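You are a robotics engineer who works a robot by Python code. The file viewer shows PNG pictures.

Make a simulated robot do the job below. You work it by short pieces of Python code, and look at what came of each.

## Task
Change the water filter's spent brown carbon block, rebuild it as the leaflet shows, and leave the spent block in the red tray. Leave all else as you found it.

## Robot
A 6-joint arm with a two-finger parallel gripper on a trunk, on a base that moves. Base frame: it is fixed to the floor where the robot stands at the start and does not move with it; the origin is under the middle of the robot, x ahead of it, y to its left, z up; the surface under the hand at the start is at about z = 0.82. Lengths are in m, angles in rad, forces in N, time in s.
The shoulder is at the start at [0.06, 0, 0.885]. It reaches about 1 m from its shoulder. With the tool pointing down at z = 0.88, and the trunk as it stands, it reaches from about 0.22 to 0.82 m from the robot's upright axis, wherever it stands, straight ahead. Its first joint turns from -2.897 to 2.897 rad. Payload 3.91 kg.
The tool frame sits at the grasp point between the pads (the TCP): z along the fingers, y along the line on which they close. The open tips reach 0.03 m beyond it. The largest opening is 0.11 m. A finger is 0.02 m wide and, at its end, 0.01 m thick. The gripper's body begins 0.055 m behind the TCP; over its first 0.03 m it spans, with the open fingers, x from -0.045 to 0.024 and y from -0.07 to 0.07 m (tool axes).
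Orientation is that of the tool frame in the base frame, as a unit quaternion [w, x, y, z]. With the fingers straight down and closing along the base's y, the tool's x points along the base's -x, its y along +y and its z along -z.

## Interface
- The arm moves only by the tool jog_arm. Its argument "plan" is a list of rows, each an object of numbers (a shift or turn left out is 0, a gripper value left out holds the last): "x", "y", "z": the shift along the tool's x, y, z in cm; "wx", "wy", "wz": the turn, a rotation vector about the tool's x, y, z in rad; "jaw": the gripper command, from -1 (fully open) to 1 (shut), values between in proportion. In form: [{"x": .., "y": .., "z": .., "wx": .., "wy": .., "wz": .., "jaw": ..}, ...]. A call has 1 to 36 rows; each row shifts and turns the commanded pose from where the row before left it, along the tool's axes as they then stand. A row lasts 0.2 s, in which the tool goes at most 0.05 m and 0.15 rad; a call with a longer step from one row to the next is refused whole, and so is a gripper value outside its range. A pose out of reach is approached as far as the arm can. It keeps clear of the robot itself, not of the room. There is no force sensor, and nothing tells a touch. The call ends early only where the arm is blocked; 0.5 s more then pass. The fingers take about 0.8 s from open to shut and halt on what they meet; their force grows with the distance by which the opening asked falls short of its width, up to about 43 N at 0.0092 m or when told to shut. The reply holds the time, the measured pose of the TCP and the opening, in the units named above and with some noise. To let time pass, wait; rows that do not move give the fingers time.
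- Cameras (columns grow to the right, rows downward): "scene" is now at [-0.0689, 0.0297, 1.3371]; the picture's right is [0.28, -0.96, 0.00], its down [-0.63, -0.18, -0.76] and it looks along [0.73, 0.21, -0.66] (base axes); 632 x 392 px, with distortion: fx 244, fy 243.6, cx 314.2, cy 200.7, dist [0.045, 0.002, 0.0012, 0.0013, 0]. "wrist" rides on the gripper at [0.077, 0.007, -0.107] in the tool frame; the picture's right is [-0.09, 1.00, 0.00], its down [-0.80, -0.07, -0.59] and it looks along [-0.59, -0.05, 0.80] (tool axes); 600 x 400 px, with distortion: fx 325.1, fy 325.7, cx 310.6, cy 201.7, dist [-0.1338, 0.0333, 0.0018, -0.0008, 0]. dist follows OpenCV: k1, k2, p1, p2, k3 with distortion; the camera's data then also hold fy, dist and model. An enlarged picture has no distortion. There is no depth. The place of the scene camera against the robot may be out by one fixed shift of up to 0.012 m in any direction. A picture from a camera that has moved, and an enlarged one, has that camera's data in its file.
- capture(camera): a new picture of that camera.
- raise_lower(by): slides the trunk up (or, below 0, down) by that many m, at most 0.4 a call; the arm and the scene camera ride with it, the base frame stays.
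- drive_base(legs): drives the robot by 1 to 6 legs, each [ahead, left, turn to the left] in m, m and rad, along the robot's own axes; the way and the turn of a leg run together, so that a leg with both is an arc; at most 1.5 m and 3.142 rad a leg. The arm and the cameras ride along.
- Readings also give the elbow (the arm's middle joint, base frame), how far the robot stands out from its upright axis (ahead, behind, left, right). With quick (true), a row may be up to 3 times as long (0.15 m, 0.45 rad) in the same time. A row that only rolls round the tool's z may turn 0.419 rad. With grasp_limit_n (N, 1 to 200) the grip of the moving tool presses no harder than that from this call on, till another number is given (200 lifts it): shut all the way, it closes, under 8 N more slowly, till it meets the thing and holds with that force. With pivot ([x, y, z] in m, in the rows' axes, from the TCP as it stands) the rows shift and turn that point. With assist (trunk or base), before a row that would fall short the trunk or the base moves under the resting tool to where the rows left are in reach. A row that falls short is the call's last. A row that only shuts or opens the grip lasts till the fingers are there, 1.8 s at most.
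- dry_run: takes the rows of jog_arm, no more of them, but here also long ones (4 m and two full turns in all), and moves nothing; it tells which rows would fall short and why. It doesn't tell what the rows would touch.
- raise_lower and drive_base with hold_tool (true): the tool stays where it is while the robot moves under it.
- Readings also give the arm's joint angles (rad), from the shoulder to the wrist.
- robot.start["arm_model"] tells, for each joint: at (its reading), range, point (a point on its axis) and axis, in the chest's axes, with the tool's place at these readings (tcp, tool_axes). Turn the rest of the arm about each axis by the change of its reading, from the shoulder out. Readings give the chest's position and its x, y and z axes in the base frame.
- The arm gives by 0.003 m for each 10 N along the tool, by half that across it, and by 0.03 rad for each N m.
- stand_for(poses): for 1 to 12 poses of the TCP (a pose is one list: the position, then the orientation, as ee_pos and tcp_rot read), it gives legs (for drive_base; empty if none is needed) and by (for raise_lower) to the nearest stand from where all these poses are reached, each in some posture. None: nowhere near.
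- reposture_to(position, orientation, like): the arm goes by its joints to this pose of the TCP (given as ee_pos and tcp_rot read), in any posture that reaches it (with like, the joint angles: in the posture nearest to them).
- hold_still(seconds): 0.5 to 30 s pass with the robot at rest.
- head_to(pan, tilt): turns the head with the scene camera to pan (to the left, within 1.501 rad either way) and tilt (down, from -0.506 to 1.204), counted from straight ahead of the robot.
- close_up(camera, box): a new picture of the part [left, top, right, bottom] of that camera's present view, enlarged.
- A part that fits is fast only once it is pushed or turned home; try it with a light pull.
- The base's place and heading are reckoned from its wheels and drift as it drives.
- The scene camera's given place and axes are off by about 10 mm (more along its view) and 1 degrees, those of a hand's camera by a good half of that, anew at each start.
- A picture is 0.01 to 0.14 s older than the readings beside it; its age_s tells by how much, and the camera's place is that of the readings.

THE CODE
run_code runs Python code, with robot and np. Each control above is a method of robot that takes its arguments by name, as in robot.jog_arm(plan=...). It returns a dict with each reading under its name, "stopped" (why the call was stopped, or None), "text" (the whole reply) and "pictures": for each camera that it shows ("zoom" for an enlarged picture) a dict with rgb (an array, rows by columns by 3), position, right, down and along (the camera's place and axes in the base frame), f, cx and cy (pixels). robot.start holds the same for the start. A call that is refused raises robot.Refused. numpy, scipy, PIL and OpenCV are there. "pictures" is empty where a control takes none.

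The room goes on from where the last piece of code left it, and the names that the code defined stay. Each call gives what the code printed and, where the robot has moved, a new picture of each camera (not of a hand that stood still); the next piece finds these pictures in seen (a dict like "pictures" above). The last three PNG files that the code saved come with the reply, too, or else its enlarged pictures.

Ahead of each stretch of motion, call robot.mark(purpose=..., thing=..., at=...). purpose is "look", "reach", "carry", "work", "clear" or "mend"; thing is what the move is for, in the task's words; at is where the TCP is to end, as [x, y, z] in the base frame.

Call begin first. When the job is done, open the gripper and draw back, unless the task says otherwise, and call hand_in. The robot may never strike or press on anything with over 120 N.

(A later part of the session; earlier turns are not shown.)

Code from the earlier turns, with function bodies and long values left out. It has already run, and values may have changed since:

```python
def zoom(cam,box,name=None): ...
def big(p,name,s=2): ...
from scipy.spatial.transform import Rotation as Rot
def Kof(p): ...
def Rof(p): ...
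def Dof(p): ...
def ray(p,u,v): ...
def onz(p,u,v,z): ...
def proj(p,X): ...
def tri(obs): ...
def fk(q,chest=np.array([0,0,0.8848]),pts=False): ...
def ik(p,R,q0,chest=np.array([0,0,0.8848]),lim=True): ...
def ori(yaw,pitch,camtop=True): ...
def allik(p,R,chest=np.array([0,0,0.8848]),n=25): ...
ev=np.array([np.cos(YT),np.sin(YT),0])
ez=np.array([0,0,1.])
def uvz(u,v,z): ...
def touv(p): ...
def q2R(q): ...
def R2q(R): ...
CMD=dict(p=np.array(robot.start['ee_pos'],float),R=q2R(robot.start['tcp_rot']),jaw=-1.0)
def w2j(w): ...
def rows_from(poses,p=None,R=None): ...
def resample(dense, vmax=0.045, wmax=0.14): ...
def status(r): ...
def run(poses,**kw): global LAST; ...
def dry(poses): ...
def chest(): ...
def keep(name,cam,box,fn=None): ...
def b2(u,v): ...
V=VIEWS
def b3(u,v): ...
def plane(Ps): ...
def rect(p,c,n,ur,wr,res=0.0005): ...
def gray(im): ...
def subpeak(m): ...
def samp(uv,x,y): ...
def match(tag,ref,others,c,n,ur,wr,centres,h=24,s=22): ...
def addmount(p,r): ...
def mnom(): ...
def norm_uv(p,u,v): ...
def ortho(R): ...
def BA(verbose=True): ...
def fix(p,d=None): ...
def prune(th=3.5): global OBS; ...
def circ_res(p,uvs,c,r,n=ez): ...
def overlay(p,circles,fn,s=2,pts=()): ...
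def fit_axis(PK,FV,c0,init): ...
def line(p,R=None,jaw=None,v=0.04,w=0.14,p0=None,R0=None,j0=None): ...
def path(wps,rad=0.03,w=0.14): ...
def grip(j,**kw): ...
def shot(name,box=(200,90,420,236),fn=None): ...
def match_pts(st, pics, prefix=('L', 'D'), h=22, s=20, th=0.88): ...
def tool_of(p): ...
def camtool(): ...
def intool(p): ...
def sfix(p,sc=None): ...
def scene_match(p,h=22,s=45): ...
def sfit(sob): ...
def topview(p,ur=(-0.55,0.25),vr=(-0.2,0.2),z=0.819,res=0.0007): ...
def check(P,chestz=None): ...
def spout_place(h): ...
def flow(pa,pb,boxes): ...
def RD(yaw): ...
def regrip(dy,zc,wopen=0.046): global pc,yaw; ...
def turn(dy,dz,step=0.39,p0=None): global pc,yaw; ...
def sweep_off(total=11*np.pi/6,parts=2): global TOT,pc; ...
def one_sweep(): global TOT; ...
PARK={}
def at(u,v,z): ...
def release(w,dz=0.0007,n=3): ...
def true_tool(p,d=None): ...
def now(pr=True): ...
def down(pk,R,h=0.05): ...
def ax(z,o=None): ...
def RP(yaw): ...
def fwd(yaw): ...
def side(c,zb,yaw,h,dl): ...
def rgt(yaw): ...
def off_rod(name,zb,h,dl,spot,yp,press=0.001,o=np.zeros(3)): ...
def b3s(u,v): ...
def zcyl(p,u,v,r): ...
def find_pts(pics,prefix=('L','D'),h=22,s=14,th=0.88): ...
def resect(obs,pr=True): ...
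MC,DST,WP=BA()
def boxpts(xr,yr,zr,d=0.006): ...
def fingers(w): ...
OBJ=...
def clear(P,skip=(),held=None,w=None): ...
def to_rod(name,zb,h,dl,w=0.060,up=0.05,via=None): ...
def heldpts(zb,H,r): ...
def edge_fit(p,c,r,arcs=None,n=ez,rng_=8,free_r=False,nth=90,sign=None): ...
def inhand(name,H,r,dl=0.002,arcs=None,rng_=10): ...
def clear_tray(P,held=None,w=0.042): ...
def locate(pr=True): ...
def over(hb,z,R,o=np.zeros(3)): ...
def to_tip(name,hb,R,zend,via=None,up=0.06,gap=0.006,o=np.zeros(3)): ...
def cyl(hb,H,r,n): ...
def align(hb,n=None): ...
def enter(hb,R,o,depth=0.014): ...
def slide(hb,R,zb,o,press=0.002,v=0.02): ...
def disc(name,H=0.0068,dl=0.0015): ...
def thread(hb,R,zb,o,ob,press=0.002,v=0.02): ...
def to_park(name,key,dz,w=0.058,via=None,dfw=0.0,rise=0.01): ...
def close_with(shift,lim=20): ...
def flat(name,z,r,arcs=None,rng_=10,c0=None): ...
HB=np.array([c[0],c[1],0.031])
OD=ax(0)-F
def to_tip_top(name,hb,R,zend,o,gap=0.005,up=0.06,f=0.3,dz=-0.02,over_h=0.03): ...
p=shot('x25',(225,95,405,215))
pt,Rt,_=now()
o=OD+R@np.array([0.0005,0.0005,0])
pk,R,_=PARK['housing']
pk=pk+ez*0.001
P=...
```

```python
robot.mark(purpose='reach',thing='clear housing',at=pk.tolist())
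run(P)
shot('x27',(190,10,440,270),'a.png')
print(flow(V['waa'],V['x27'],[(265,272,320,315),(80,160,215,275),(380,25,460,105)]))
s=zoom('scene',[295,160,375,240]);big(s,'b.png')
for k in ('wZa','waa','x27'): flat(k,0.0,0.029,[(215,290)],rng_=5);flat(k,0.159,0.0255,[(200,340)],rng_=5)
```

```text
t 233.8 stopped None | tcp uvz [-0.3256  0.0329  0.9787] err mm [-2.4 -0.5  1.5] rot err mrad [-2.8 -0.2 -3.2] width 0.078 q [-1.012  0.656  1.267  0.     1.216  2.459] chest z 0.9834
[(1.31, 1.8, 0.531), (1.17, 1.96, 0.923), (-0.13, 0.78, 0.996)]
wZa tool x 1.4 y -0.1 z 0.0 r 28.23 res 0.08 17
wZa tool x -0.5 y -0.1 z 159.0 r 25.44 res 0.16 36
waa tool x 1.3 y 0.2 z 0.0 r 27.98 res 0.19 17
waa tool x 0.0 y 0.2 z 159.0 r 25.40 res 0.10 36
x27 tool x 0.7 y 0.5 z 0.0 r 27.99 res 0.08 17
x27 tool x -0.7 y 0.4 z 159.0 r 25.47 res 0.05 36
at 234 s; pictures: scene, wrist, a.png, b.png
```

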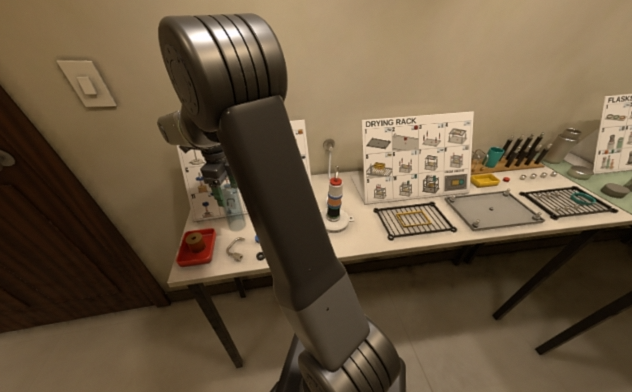

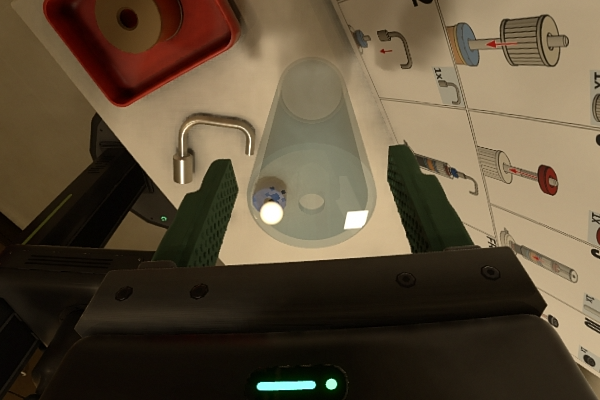

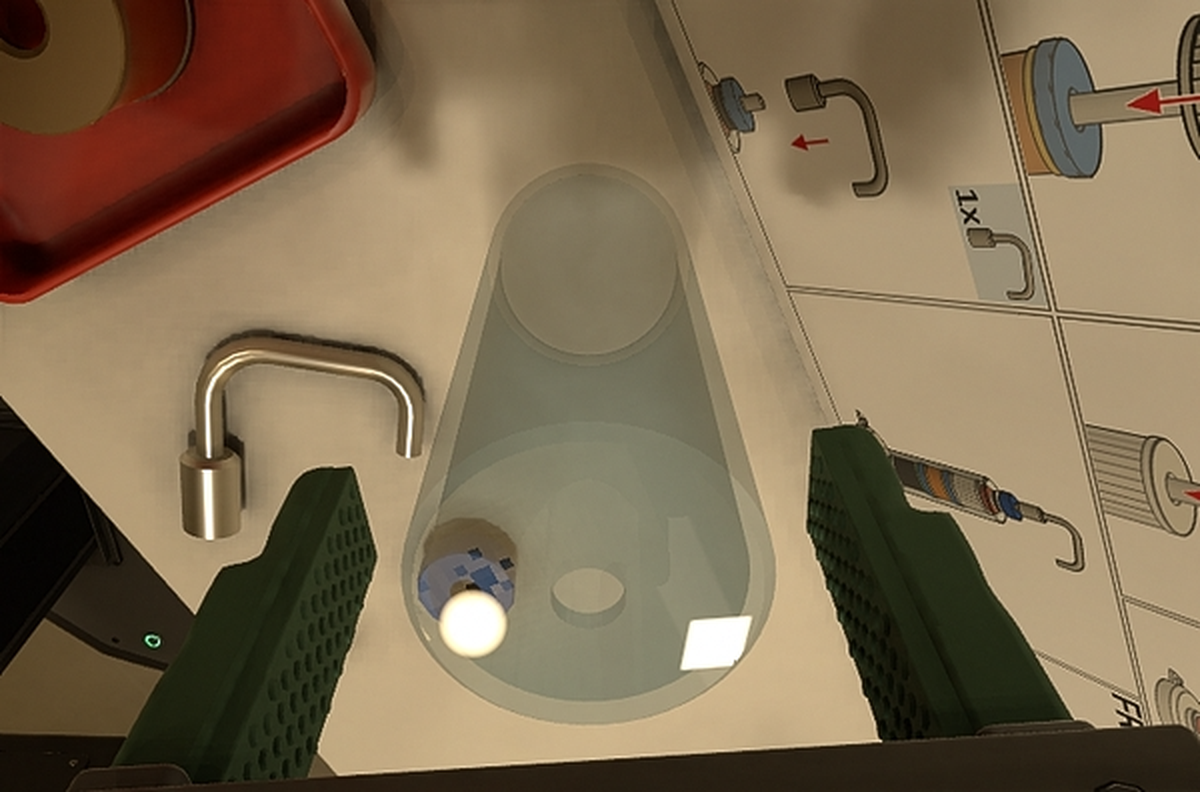

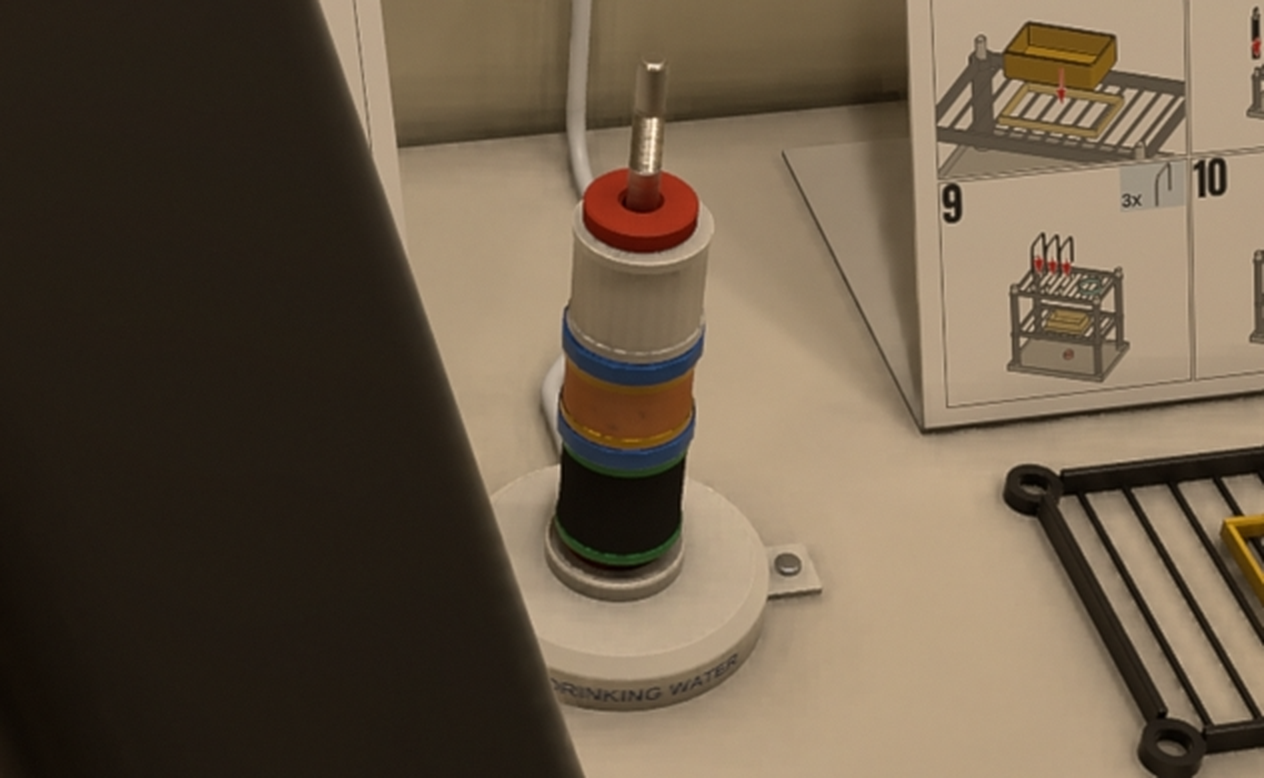

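```python
grip(1.0,grasp_limit_n=25)
shot('x28',(190,10,440,270),'a.png')
flat('x28',0.0,0.029,[(215,290)],rng_=5);c,r=flat('x28',0.159,0.0255,[(200,340)],rng_=5)
HB=np.array([c[0],c[1],0.159]);OBJ.pop('housing',None)
R=RD(2.3)
robot.mark(purpose='carry',thing='clear housing: lower it over the stack',at=over(HB,0.841,R).tolist())
p0=CMD['p'];t=over(HB,1.0455+0.028,R,OD);mid=p0*0.55+t*0.45;mid[2]=t[2]-0.025
Rm=Rot.from_matrix(np.array([CMD['R'],R])).mean().as_matrix()
P=path([(p0+ez*0.06-ev*0.003,None,None,0.03,0.03),(mid,Rm,None,0.045,0.06),(t,R,None,0.035,0.015),(over(HB,1.0455-0.005,R,OD),None,None,0.02,0),(over(HB,0.999,R,OD),None,None,0.015)])
check(P)
ring=np.array([HB+0.029*np.array([np.cos(a),np.sin(a),0])-np.array([0,0,z]) for a in np.linspace(0,2*np.pi,24,endpoint=False) for z in np.linspace(0,0.155,8)])
clear(P,held=ring,w=0.058)
print(np.array([touv(p[0]) for p in P]).round(3))
print(robot.dry_run(plan=rows_from(P))['text'][:200])
```

```text
t 235.3 stopped None | tcp uvz [-0.3256  0.0325  0.9783] err mm [-2.7 -0.7  1.1] rot err mrad [-4.5  4.  -1.9] width 0.0574 q [-1.014  0.658  1.265  0.     1.222  2.457] chest z 0.9834
x28 tool x 0.9 y 0.1 z 0.0 r 28.62 res 0.17 17
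x28 tool x -0.7 y 0.5 z 159.0 r 25.48 res 0.06 36
rows 18 max step 0.13 min [-1.01  0.35  0.99 -0.    1.26  1.24  0.  ] max [-0.399  0.643  1.24   0.     1.796  2.452  0.   ]
clear mm {'table': np.float64(7.9), 'red2': np.float64(11.0), 'stack': np.float64(12.6), 'leaflet': np.float64(14.2), 'sp3': np.float64(17.5), 'rod': np.float64(22.8)}
[[-0.325  0.034  0.995]
 [-0.324  0.033  1.022]
 [-0.313  0.031  1.05 ]
 [-0.287  0.029  1.082]
 [-0.259  0.026  1.114]
 [-0.231  0.024  1.147]
 [-0.202  0.021  1.178]
 [-0.171  0.018  1.2  ]
 [-0.14   0.015  1.212]
 [-0.107  0.011  1.218]
 [-0.075  0.008  1.222]
 [-0.042  0.004  1.227]
 [-0.012  0.001  1.231]
 [-0.002 -0.     1.217]
 [-0.002 -0.     1.199]
 [-0.002 -0.     1.185]
 [-0.002 -0.     1.17 ]
 [-0.002 -0.     1.158]]
every row is in reach
at 235 s; pictures: scene, wrist, a.png
```

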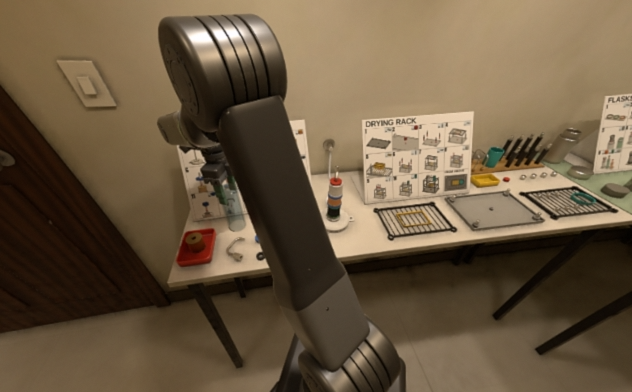

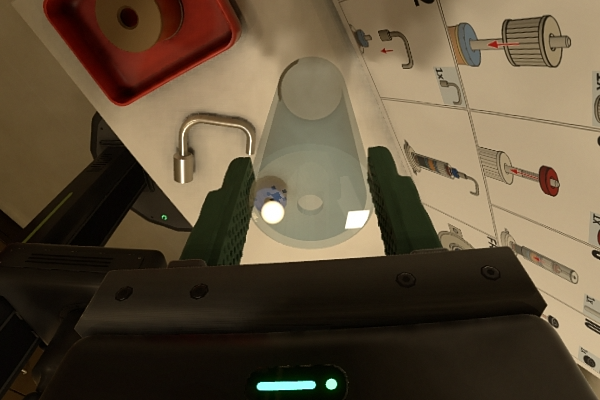

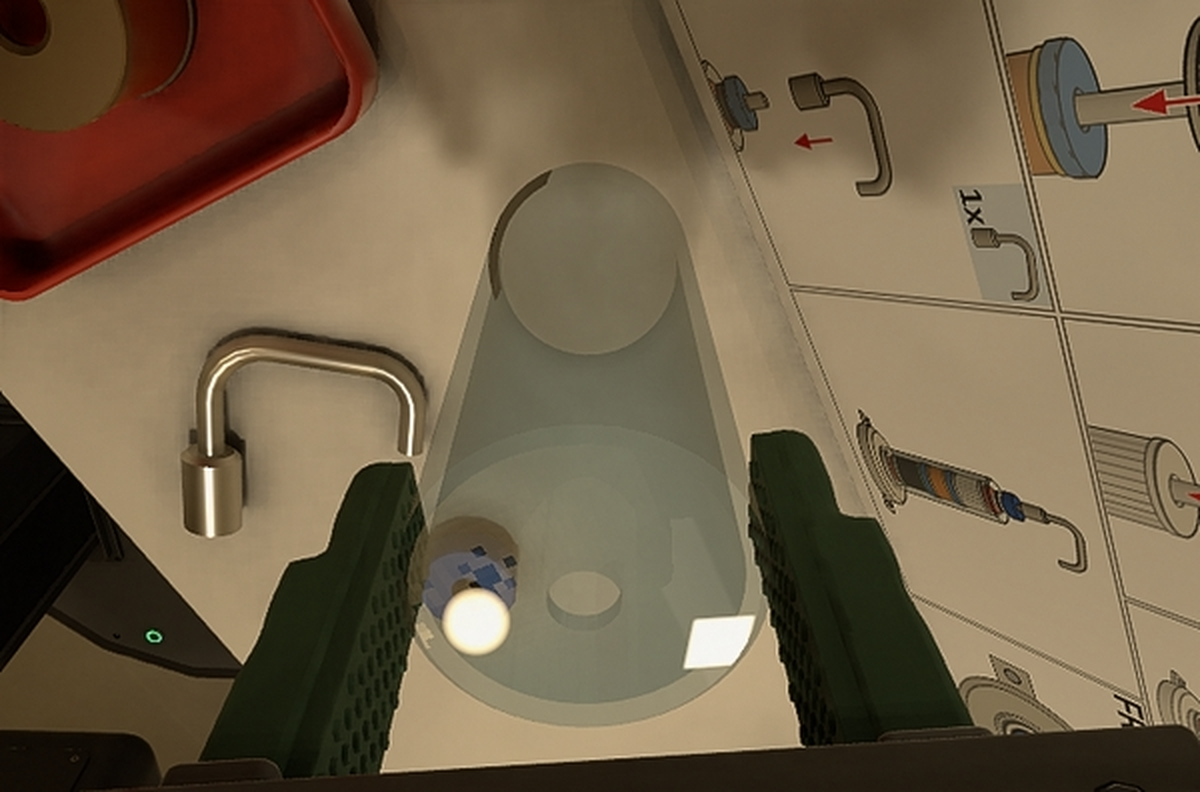

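```python
run(P)
p=shot('x29',(230,20,390,180),'a.png')
pt,Rt,_=now()
c,r=flat('x29',0.159,0.029,[(0,50),(130,180),(60,120)],rng_=5)
c,r=flat('x29',0.159,0.0255,[(200,340)],rng_=5)
print(touv(pt+Rt@HB))
overlay(p,[(uvz(0,0,0.986),0.022),(uvz(0,0,0.994),0.018),(WP['tip'],0.0045),(uvz(0,0,0.841),0.05)],'b.png')
```

```text
t 239.4 stopped None | tcp uvz [-0.0011 -0.0009  1.1583] err mm [-0.6 -0.8  0.3] rot err mrad [-6.3  0.6 -1.6] width 0.0574 q [-0.403  0.354  1.192 -0.005  1.597  1.246] chest z 0.9847
true uvz [-0.0009 -0.0014  1.158 ] err mm (u,v,z) [ 0.6 -1.3 -0. ] tilt mrad [-3.5  1.9 -1.9]
x29 tool x -0.9 y 0.6 z 159.0 r 29.16 res 0.26 38
x29 tool x -1.1 y 0.6 z 159.0 r 25.40 res 0.05 36
[ 0.     -0.0012  0.999 ]
at 239 s; pictures: scene, wrist, a.png, b.png
```

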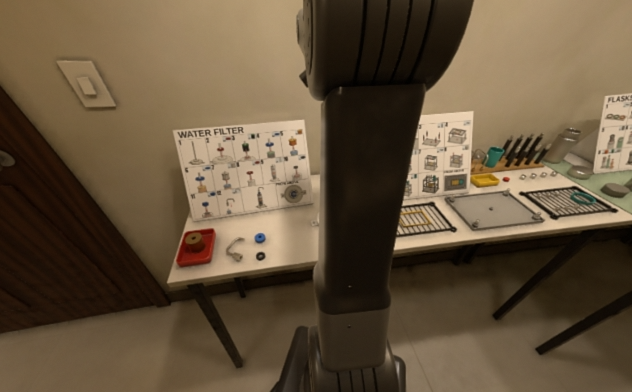

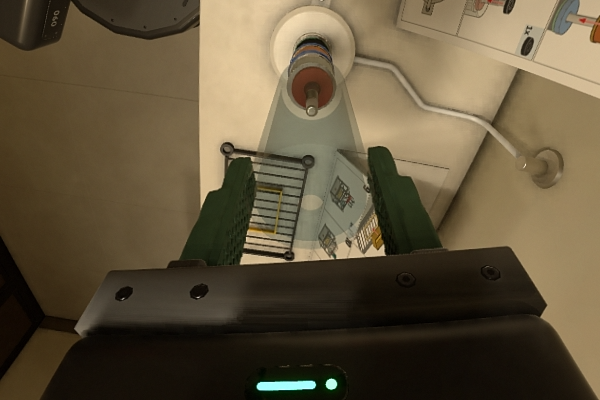

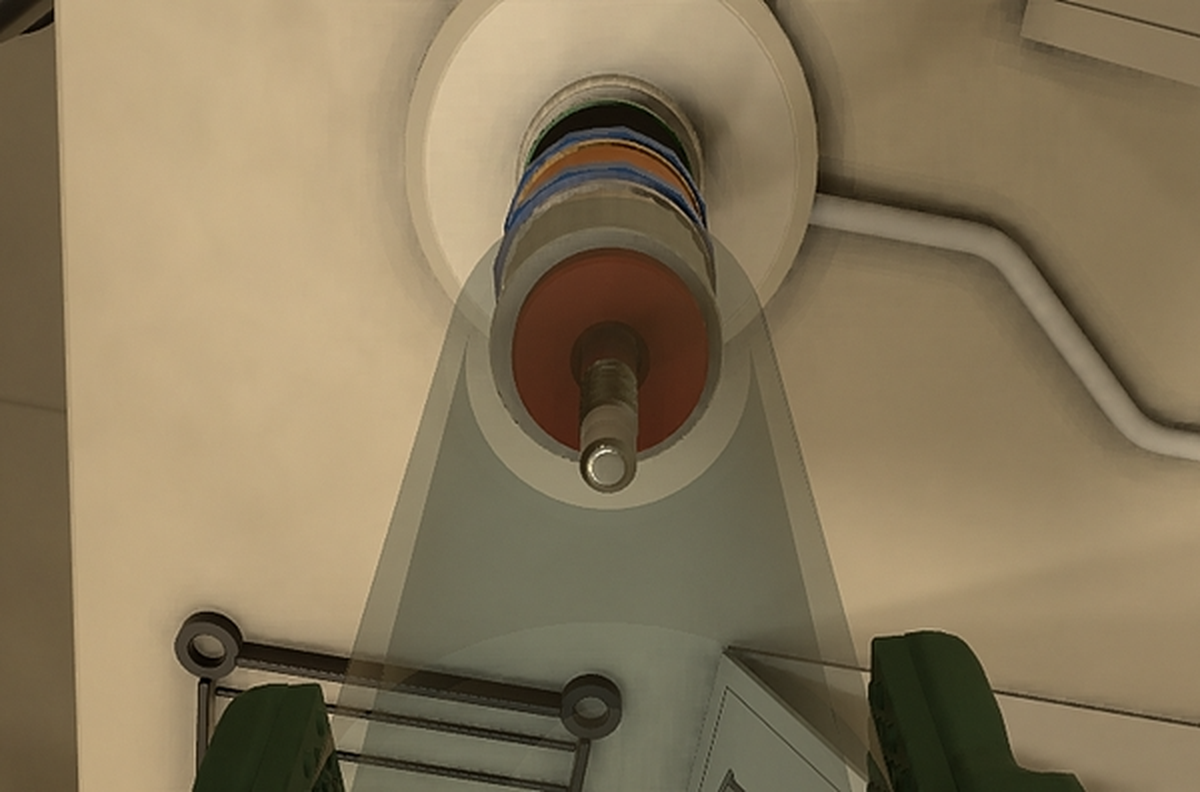

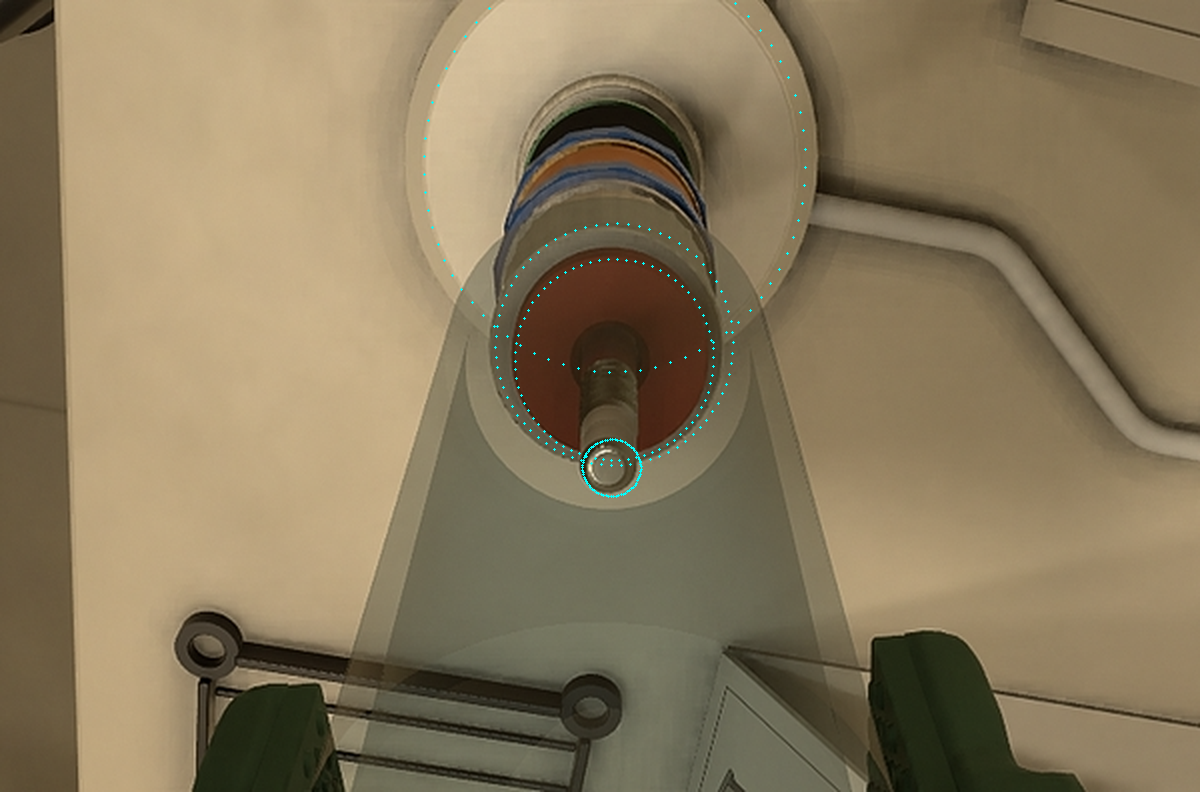

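```python
p=shot('x30',(275,25,350,125),'a.png')
zt=1.1583
flat('x30',0.159,0.0255,[(200,340)],rng_=8)
flat('x30',zt-0.993,0.018,[(0,20),(160,240),(300,360)],rng_=10,c0=np.array([-0.001,0.0005]))
flat('x30',zt-0.985,0.022,[(170,250),(290,370)],rng_=8,c0=np.array([-0.001,0.0]))
flat('x30',zt-1.0442,0.0045,[(170,370)],rng_=8,c0=np.array([-0.001,0.0003]))
flat('x29',zt-0.841,0.0485,[(340,20),(150,210)],rng_=5,c0=np.array([-0.001,0.0003]))
print(Rt.T@(WP['tip']-pt), Rt.T@(uvz(0,0,0.999)-pt))
```

```text
x30 tool x -1.1 y 0.6 z 159.0 r 25.45 res 0.20 36
x30 tool x -0.7 y 1.0 z 165.3 r 17.99 res 0.18 40
x30 tool x -1.7 y 0.2 z 173.3 r 21.88 res 0.18 40
x30 tool x -1.0 y 0.6 z 114.1 r 4.47 res 0.14 50
x29 tool x -0.5 y 1.5 z 317.3 r 48.90 res 0.31 23
[-0.0011  0.0011  0.1129] [-0.001   0.0017  0.159 ]
at 239 s; pictures: a.png
```

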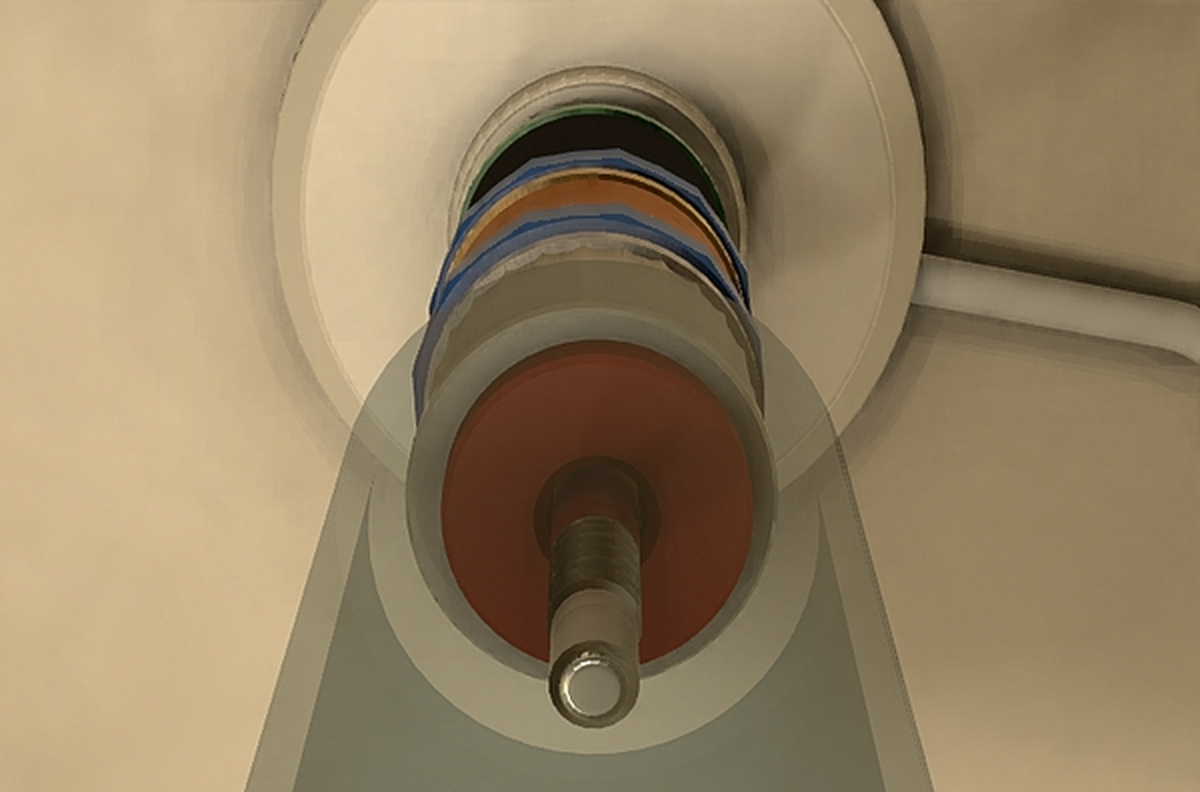

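```python
pa=CMD['p'].copy()
def zat(z,sh=np.zeros(3)): return np.r_[pa[:2],z]+sh
run(path([(zat(1.095),None,None,0.012,0),(zat(1.053),None,None,0.014)]))
p=shot('x31',(190,10,440,270),'a.png')
now()
flat('x31',0.159,0.029,[(20,160)],rng_=4)
p=shot('x32',(270,160,355,230),'b.png')
```

```text
t 241.5 stopped None | tcp uvz [-0.0016  0.0006  1.0539] err mm [0.5 0.3 0.9] rot err mrad [-6.3  0.6 -1.6] width 0.0574 q [-0.403  0.415  1.408 -0.005  1.319  1.246] chest z 0.9847
true uvz [-0.0016 -0.      1.0544] err mm (u,v,z) [-0.   0.   1.4] tilt mrad [-4.5 -1.1  0.1]
x31 tool x -0.4 y 0.7 z 159.0 r 28.95 res 0.58 34
at 241 s; pictures: scene, wrist, a.png, b.png
```

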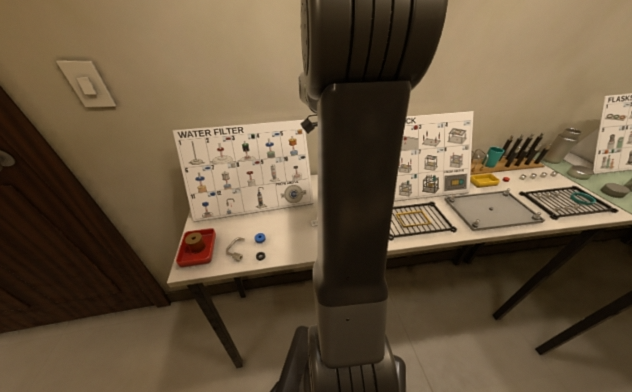

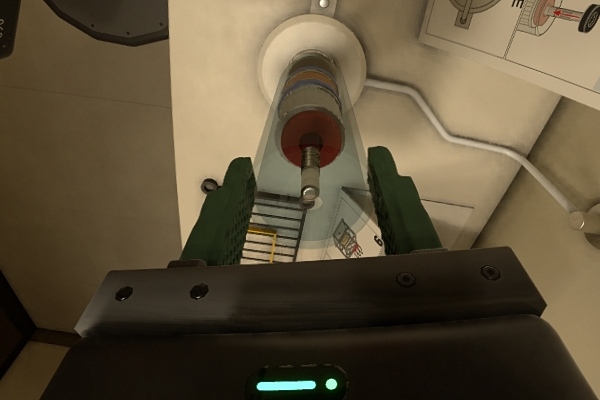

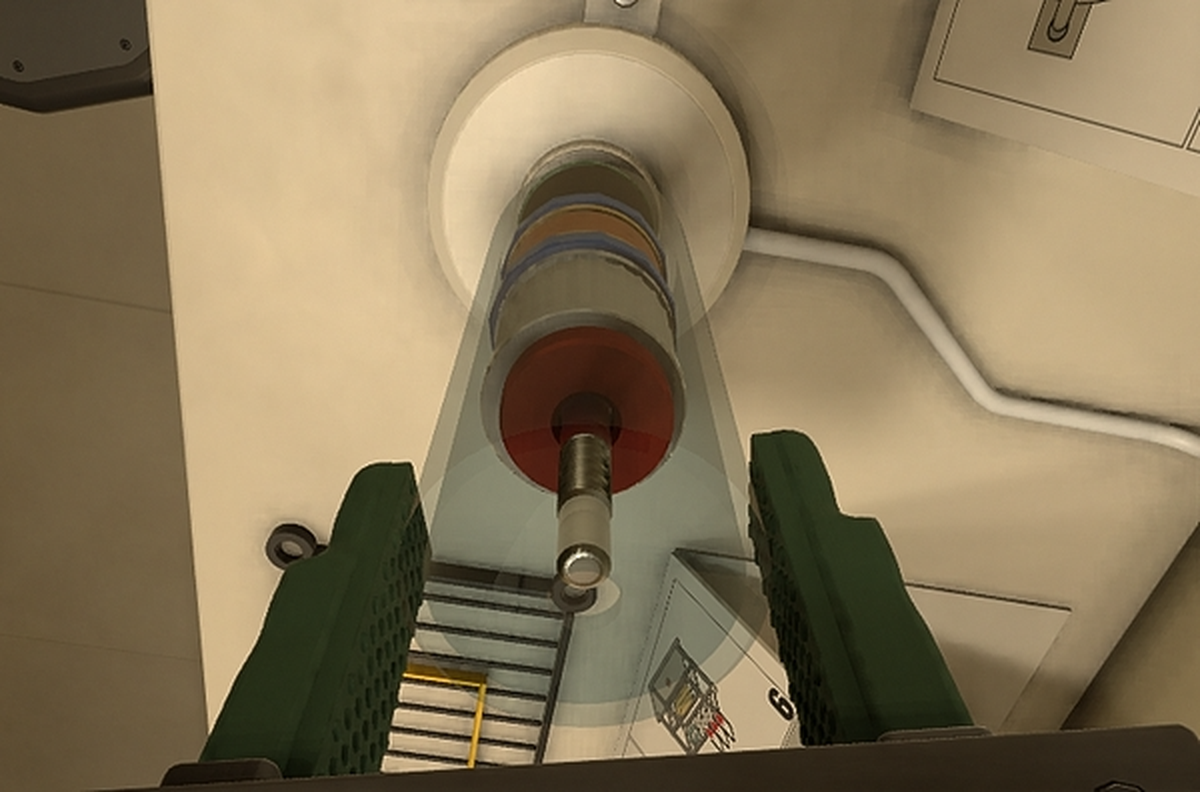

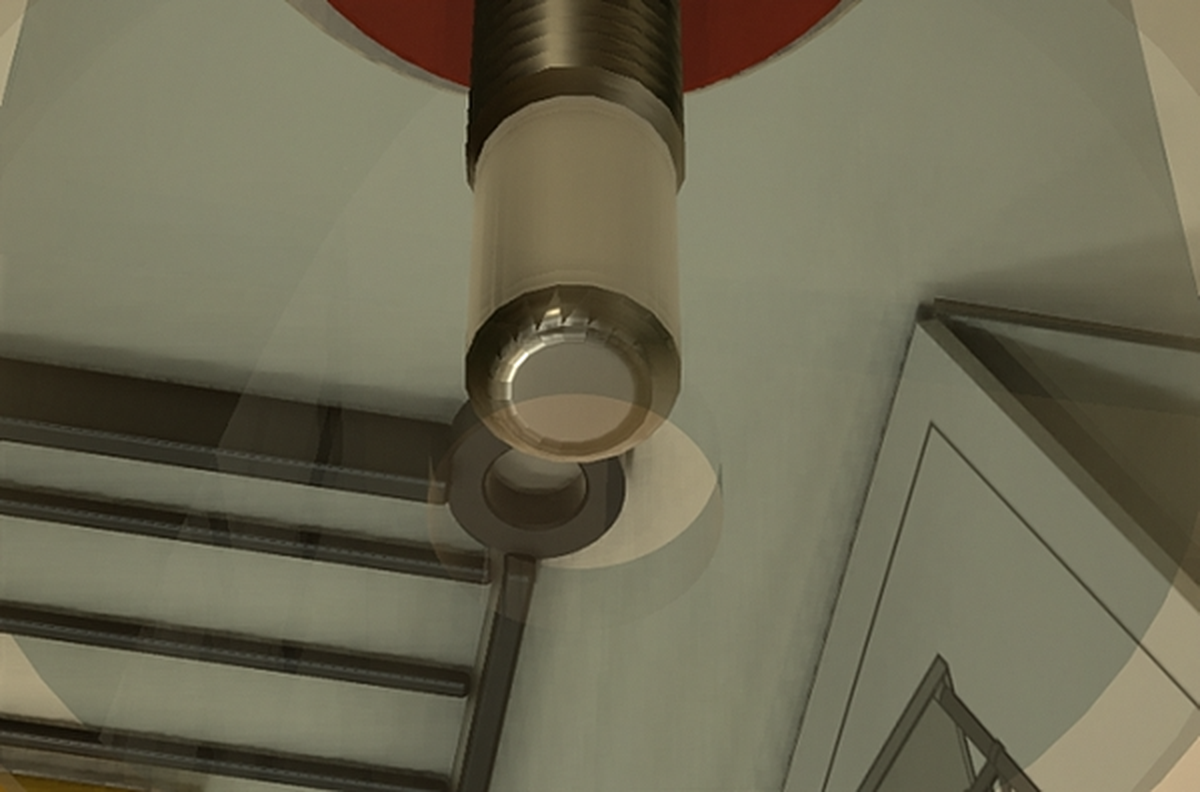

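```python
sh=R@np.array([0.0003,0,0])
run(path([(zat(1.043,sh),None,None,0.004,0),(zat(1.016,sh),None,None,0.009,0),(zat(0.9978,sh),None,None,0.004)]))
p=shot('x33',(190,10,440,270),'a.png')
now()
print(flow(V['wXa'],V['x33'],[(205,25,385,75),(265,300,310,378),(400,130,590,260)]))
flat('x33',0.159,0.029,[(20,160)],rng_=4);flat('wXa',0.159,0.029,[(20,160)],rng_=4)
```

```text
t 244.0 stopped None | tcp uvz [-0.0008 -0.0018  0.9996] err mm [-1.1 -1.7  1.8] rot err mrad [-6.3  0.6 -1.6] width 0.0574 q [-0.403  0.473  1.496 -0.005  1.175  1.248] chest z 0.9847
true uvz [-0.0022 -0.0005  0.9977] err mm (u,v,z) [-0.3 -0.4 -0.1] tilt mrad [-5.8 -0.2 -0.2]
[(1.62, 1.45, 0.995), (4.59, 2.69, 0.945), (0.31, -0.04, 0.995)]
x33 tool x -1.0 y 0.7 z 159.0 r 29.28 res 0.17 32
wXa tool x -0.8 y 0.0 z 159.0 r 29.34 res 0.22 34
at 244 s; pictures: scene, wrist, a.png
```

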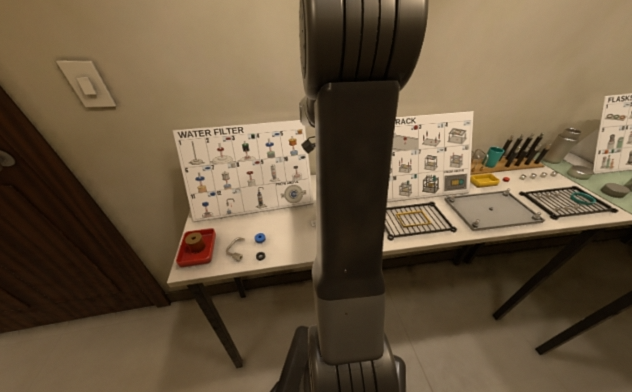

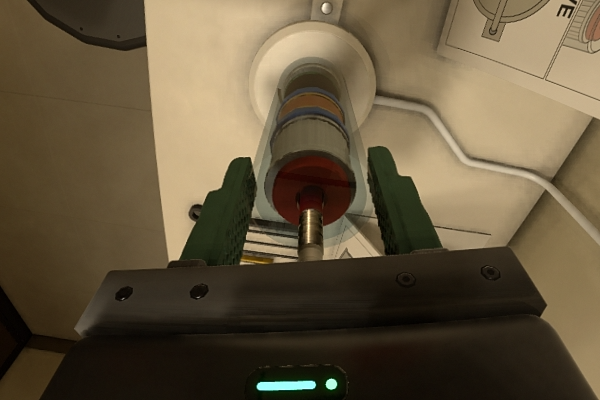

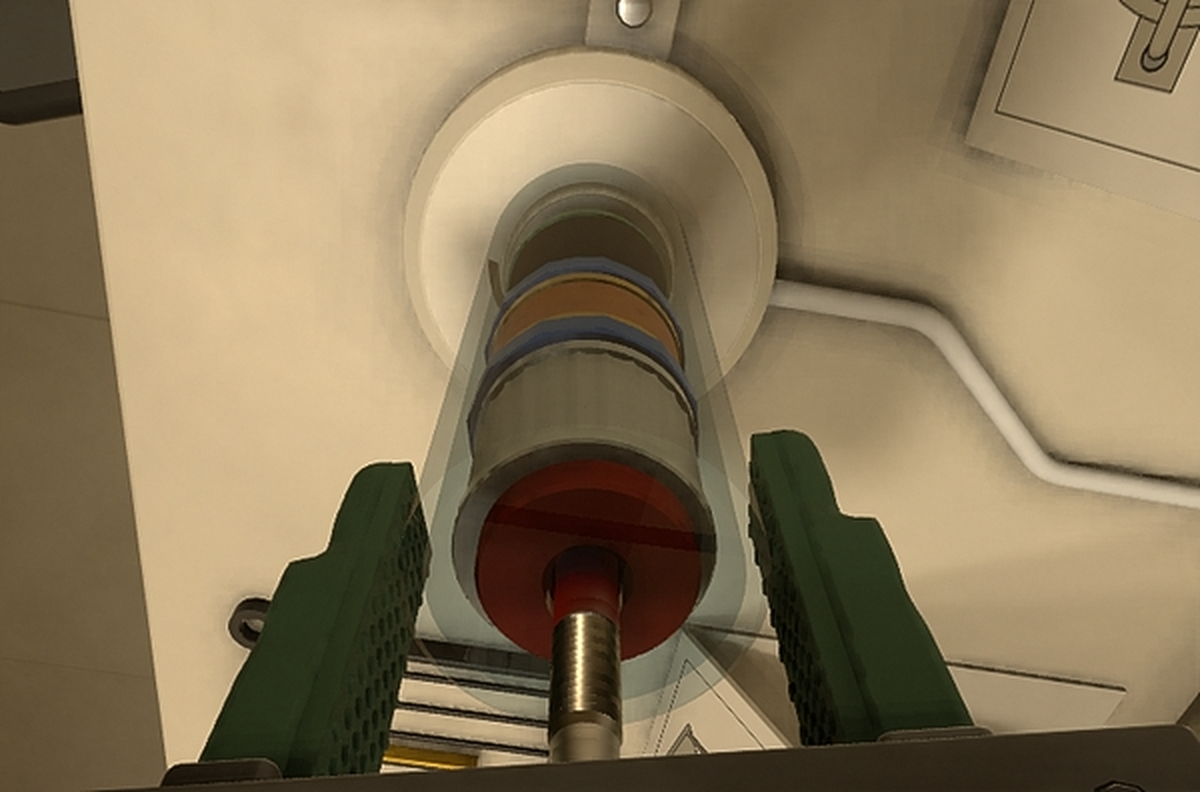

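```python
robot.mark(purpose='clear',thing='clear housing',at=(CMD['p']+ez*0.001).tolist())
release(0.076,0.001)
p=shot('x34',(190,10,440,270),'a.png')
print(flow(V['x33'],V['x34'],[(205,25,385,75),(265,300,310,378),(240,320,275,365)]))
OBJ['stack']=(0,0,0.029,0.999);OBJ.pop('red2')
for k in ('wRa','wSa','wTa','wUa','wVa'): print(k,V[k]['f'],touv(V[k]['cmd'][0]),touv(V[k]['tcp'][0]),V[k]['width'])
big(V['wSa'],'b.png');big(V['wVa'],'c.png')
pk,R,_=PARK['washer'];print(touv(pk))
pk=pk+ez*0.001
P=path([(CMD['p']+ez*0.10,None,None,0.035,0.025),(uvz(-0.13,-0.06,1.05),RD(2.95),w2j(0.055),0.047,0.06),(pk+ez*0.065,R,w2j(0.040),0.047,0.025),(pk+ez*0.008,None,None,0.02,0),(pk,None,None,0.004)])
check(P);clear(P)
print(np.array([touv(p[0]) for p in P]).round(3))
print(robot.dry_run(plan=rows_from(P))['text'][:200])
```

```text
t 244.9 stopped None | tcp uvz [-0.0012 -0.0014  0.9999] err mm [-0.9 -1.1  1.1] rot err mrad [-7.3  3.3 -1.6] width 0.0762 q [-0.401  0.471  1.496 -0.005  1.178  1.246] chest z 0.9847
[(0.78, -1.16, 0.999), (1.41, -1.84, 0.965), (1.01, -0.78, 0.986)]
wRa 1045.7 [-0.0001  0.0003  1.03  ] [ 0.0002 -0.0023  1.03  ] 0.0423
wSa 1045.7 [-0.001   0.0008  1.03  ] [-0.0009 -0.0003  1.0309] 0.0269
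wTa 1045.7 [-0.001   0.0008  1.05  ] [-0.0017 -0.0011  1.0521] 0.0269
wUa 1045.7 [-0.245  -0.1098  0.8485] [-0.2454 -0.1101  0.8509] 0.0269
wVa 1045.7 [-0.245  -0.1098  0.8492] [-0.245  -0.1102  0.8508] 0.0398
[-0.245  -0.1098  0.8485]
rows 18 max step 0.10 min [-1.04  0.29  1.36 -0.    0.66  0.67  0.  ] max [-0.4    0.59   1.894  0.     1.407  1.243  0.   ]
clear mm {'table': np.float64(0.5), 'washer': np.float64(6.1), 'sp1': np.float64(7.3), 'stack': np.float64(8.6), 'rod': np.float64(16.7)}
[[-0.002 -0.     1.017]
 [-0.002 -0.     1.047]
 [-0.002 -0.     1.081]
 [-0.02  -0.009  1.092]
 [-0.047 -0.021  1.082]
 [-0.074 -0.034  1.071]
 [-0.1   -0.046  1.06 ]
 [-0.124 -0.057  1.045]
 [-0.156 -0.071  1.019]
 [-0.184 -0.084  0.986]
 [-0.213 -0.096  0.953]
 [-0.234 -0.105  0.927]
 [-0.243 -0.109  0.906]
 [-0.245 -0.11   0.887]
 [-0.245 -0.11   0.868]
 [-0.245 -0.11   0.857]
 [-0.245 -0.11   0.853]
 [-0.245 -0.11   0.85 ]]
every row is in reach
at 245 s; pictures: scene, wrist, a.png, b.png, c.png
```

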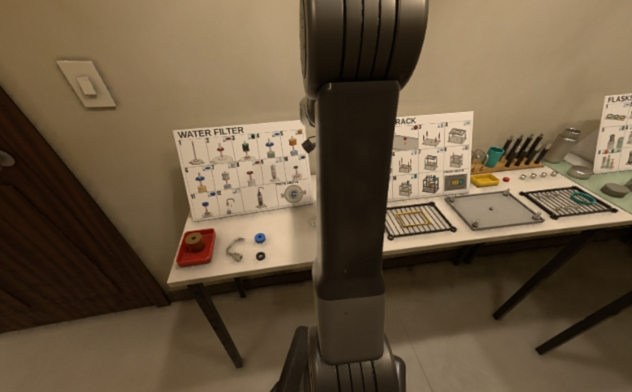

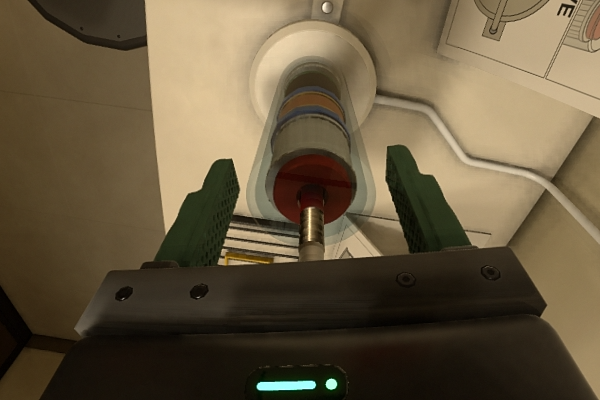

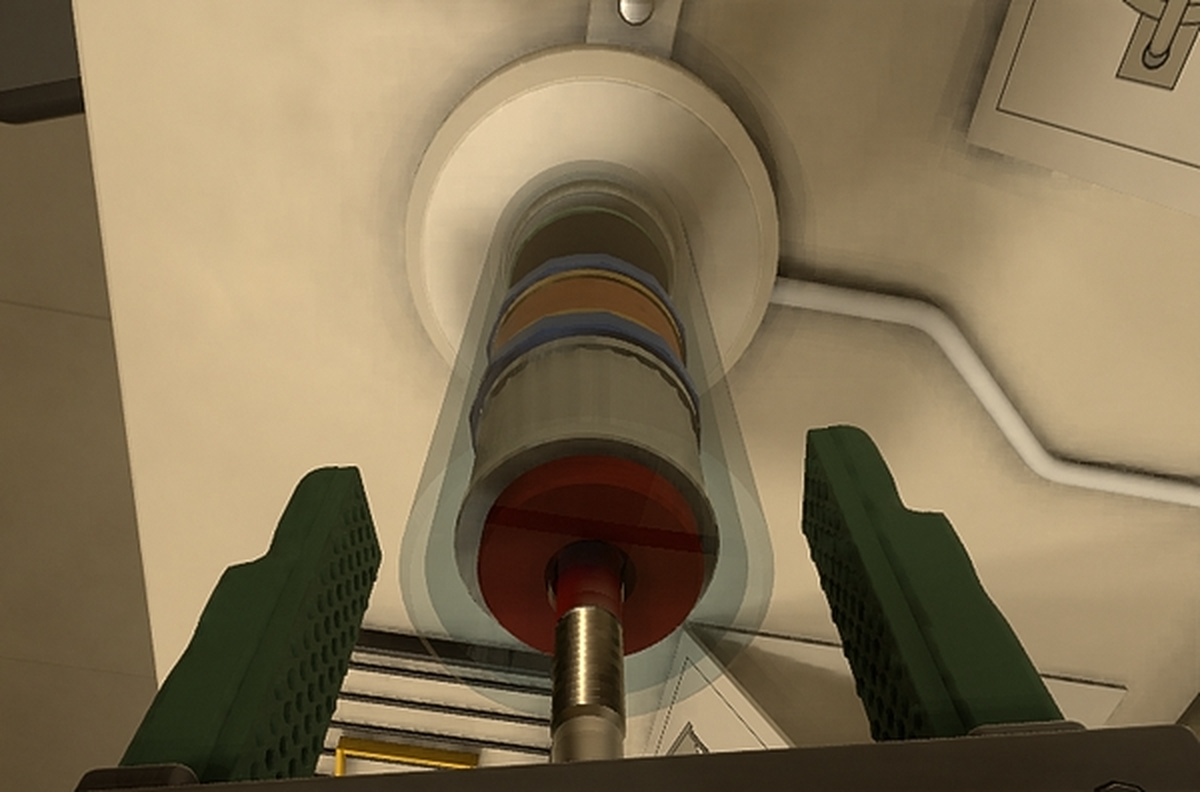

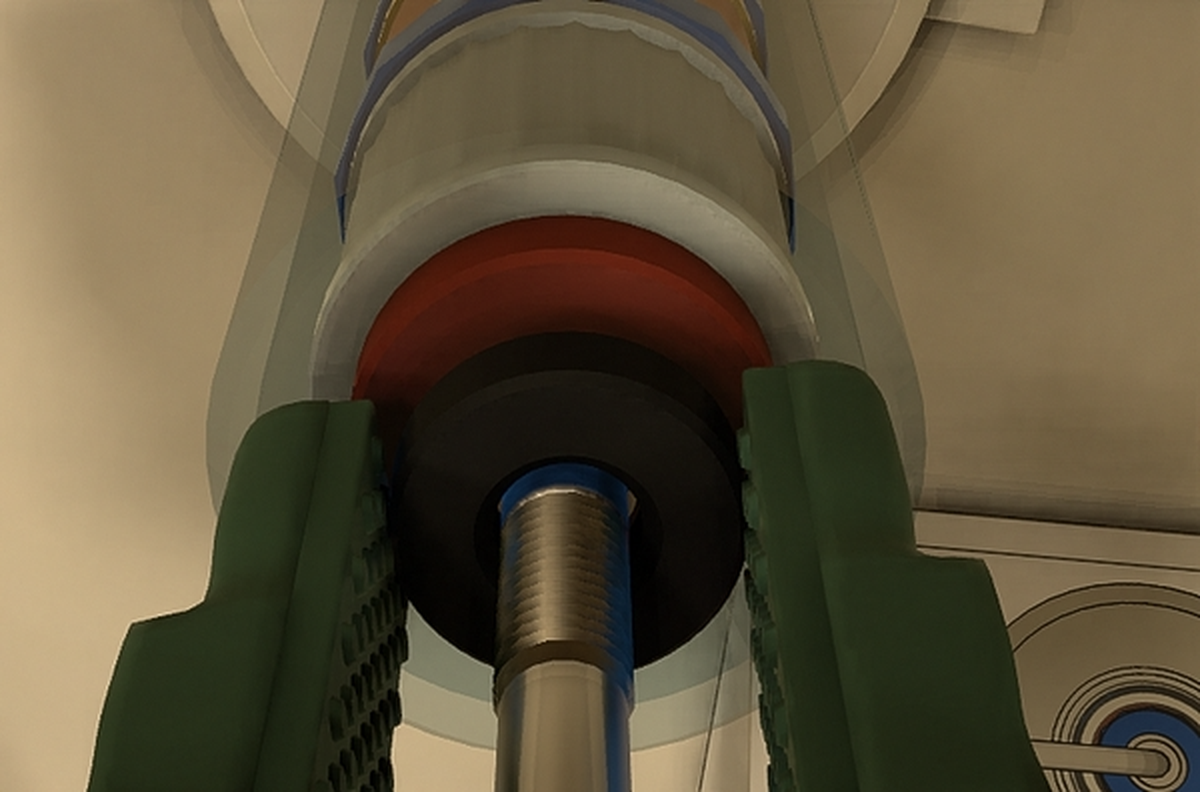

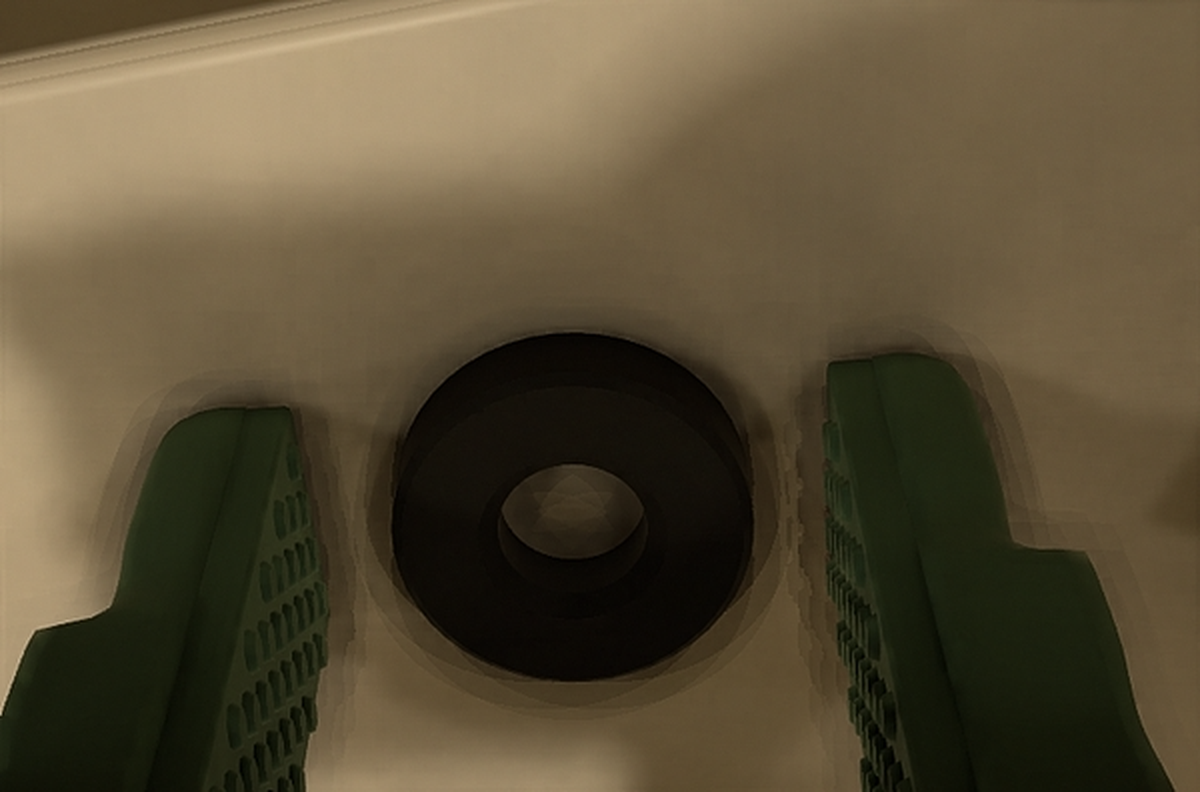

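```python
robot.mark(purpose='reach',thing='black washer',at=pk.tolist())
run(P)
shot('x35',(225,95,405,215),'a.png')
for k in ('wUa','wVa','x35'): flat(k,0.024,0.014,[(185,355)])
now();
```

```text
t 249.0 stopped None | tcp uvz [-0.2447 -0.1134  0.8497] err mm [-3.1 -1.9  0.2] rot err mrad [-2.  -0.4  1.5] width 0.0405 q [-1.038  0.586  1.895  0.     0.661  0.681] chest z 0.9837
wUa tool x -0.1 y -0.1 z 24.0 r 14.08 res 0.25 43
wVa tool x -0.3 y 0.3 z 24.0 r 14.01 res 0.21 43
x35 tool x -1.2 y 0.2 z 24.0 r 14.05 res 0.18 43
true uvz [-0.2444 -0.1131  0.8496] err mm (u,v,z) [ 0.6 -3.3  0.1] tilt mrad [-3.9  0.4  2.2]
at 249 s; pictures: scene, wrist, a.png
```

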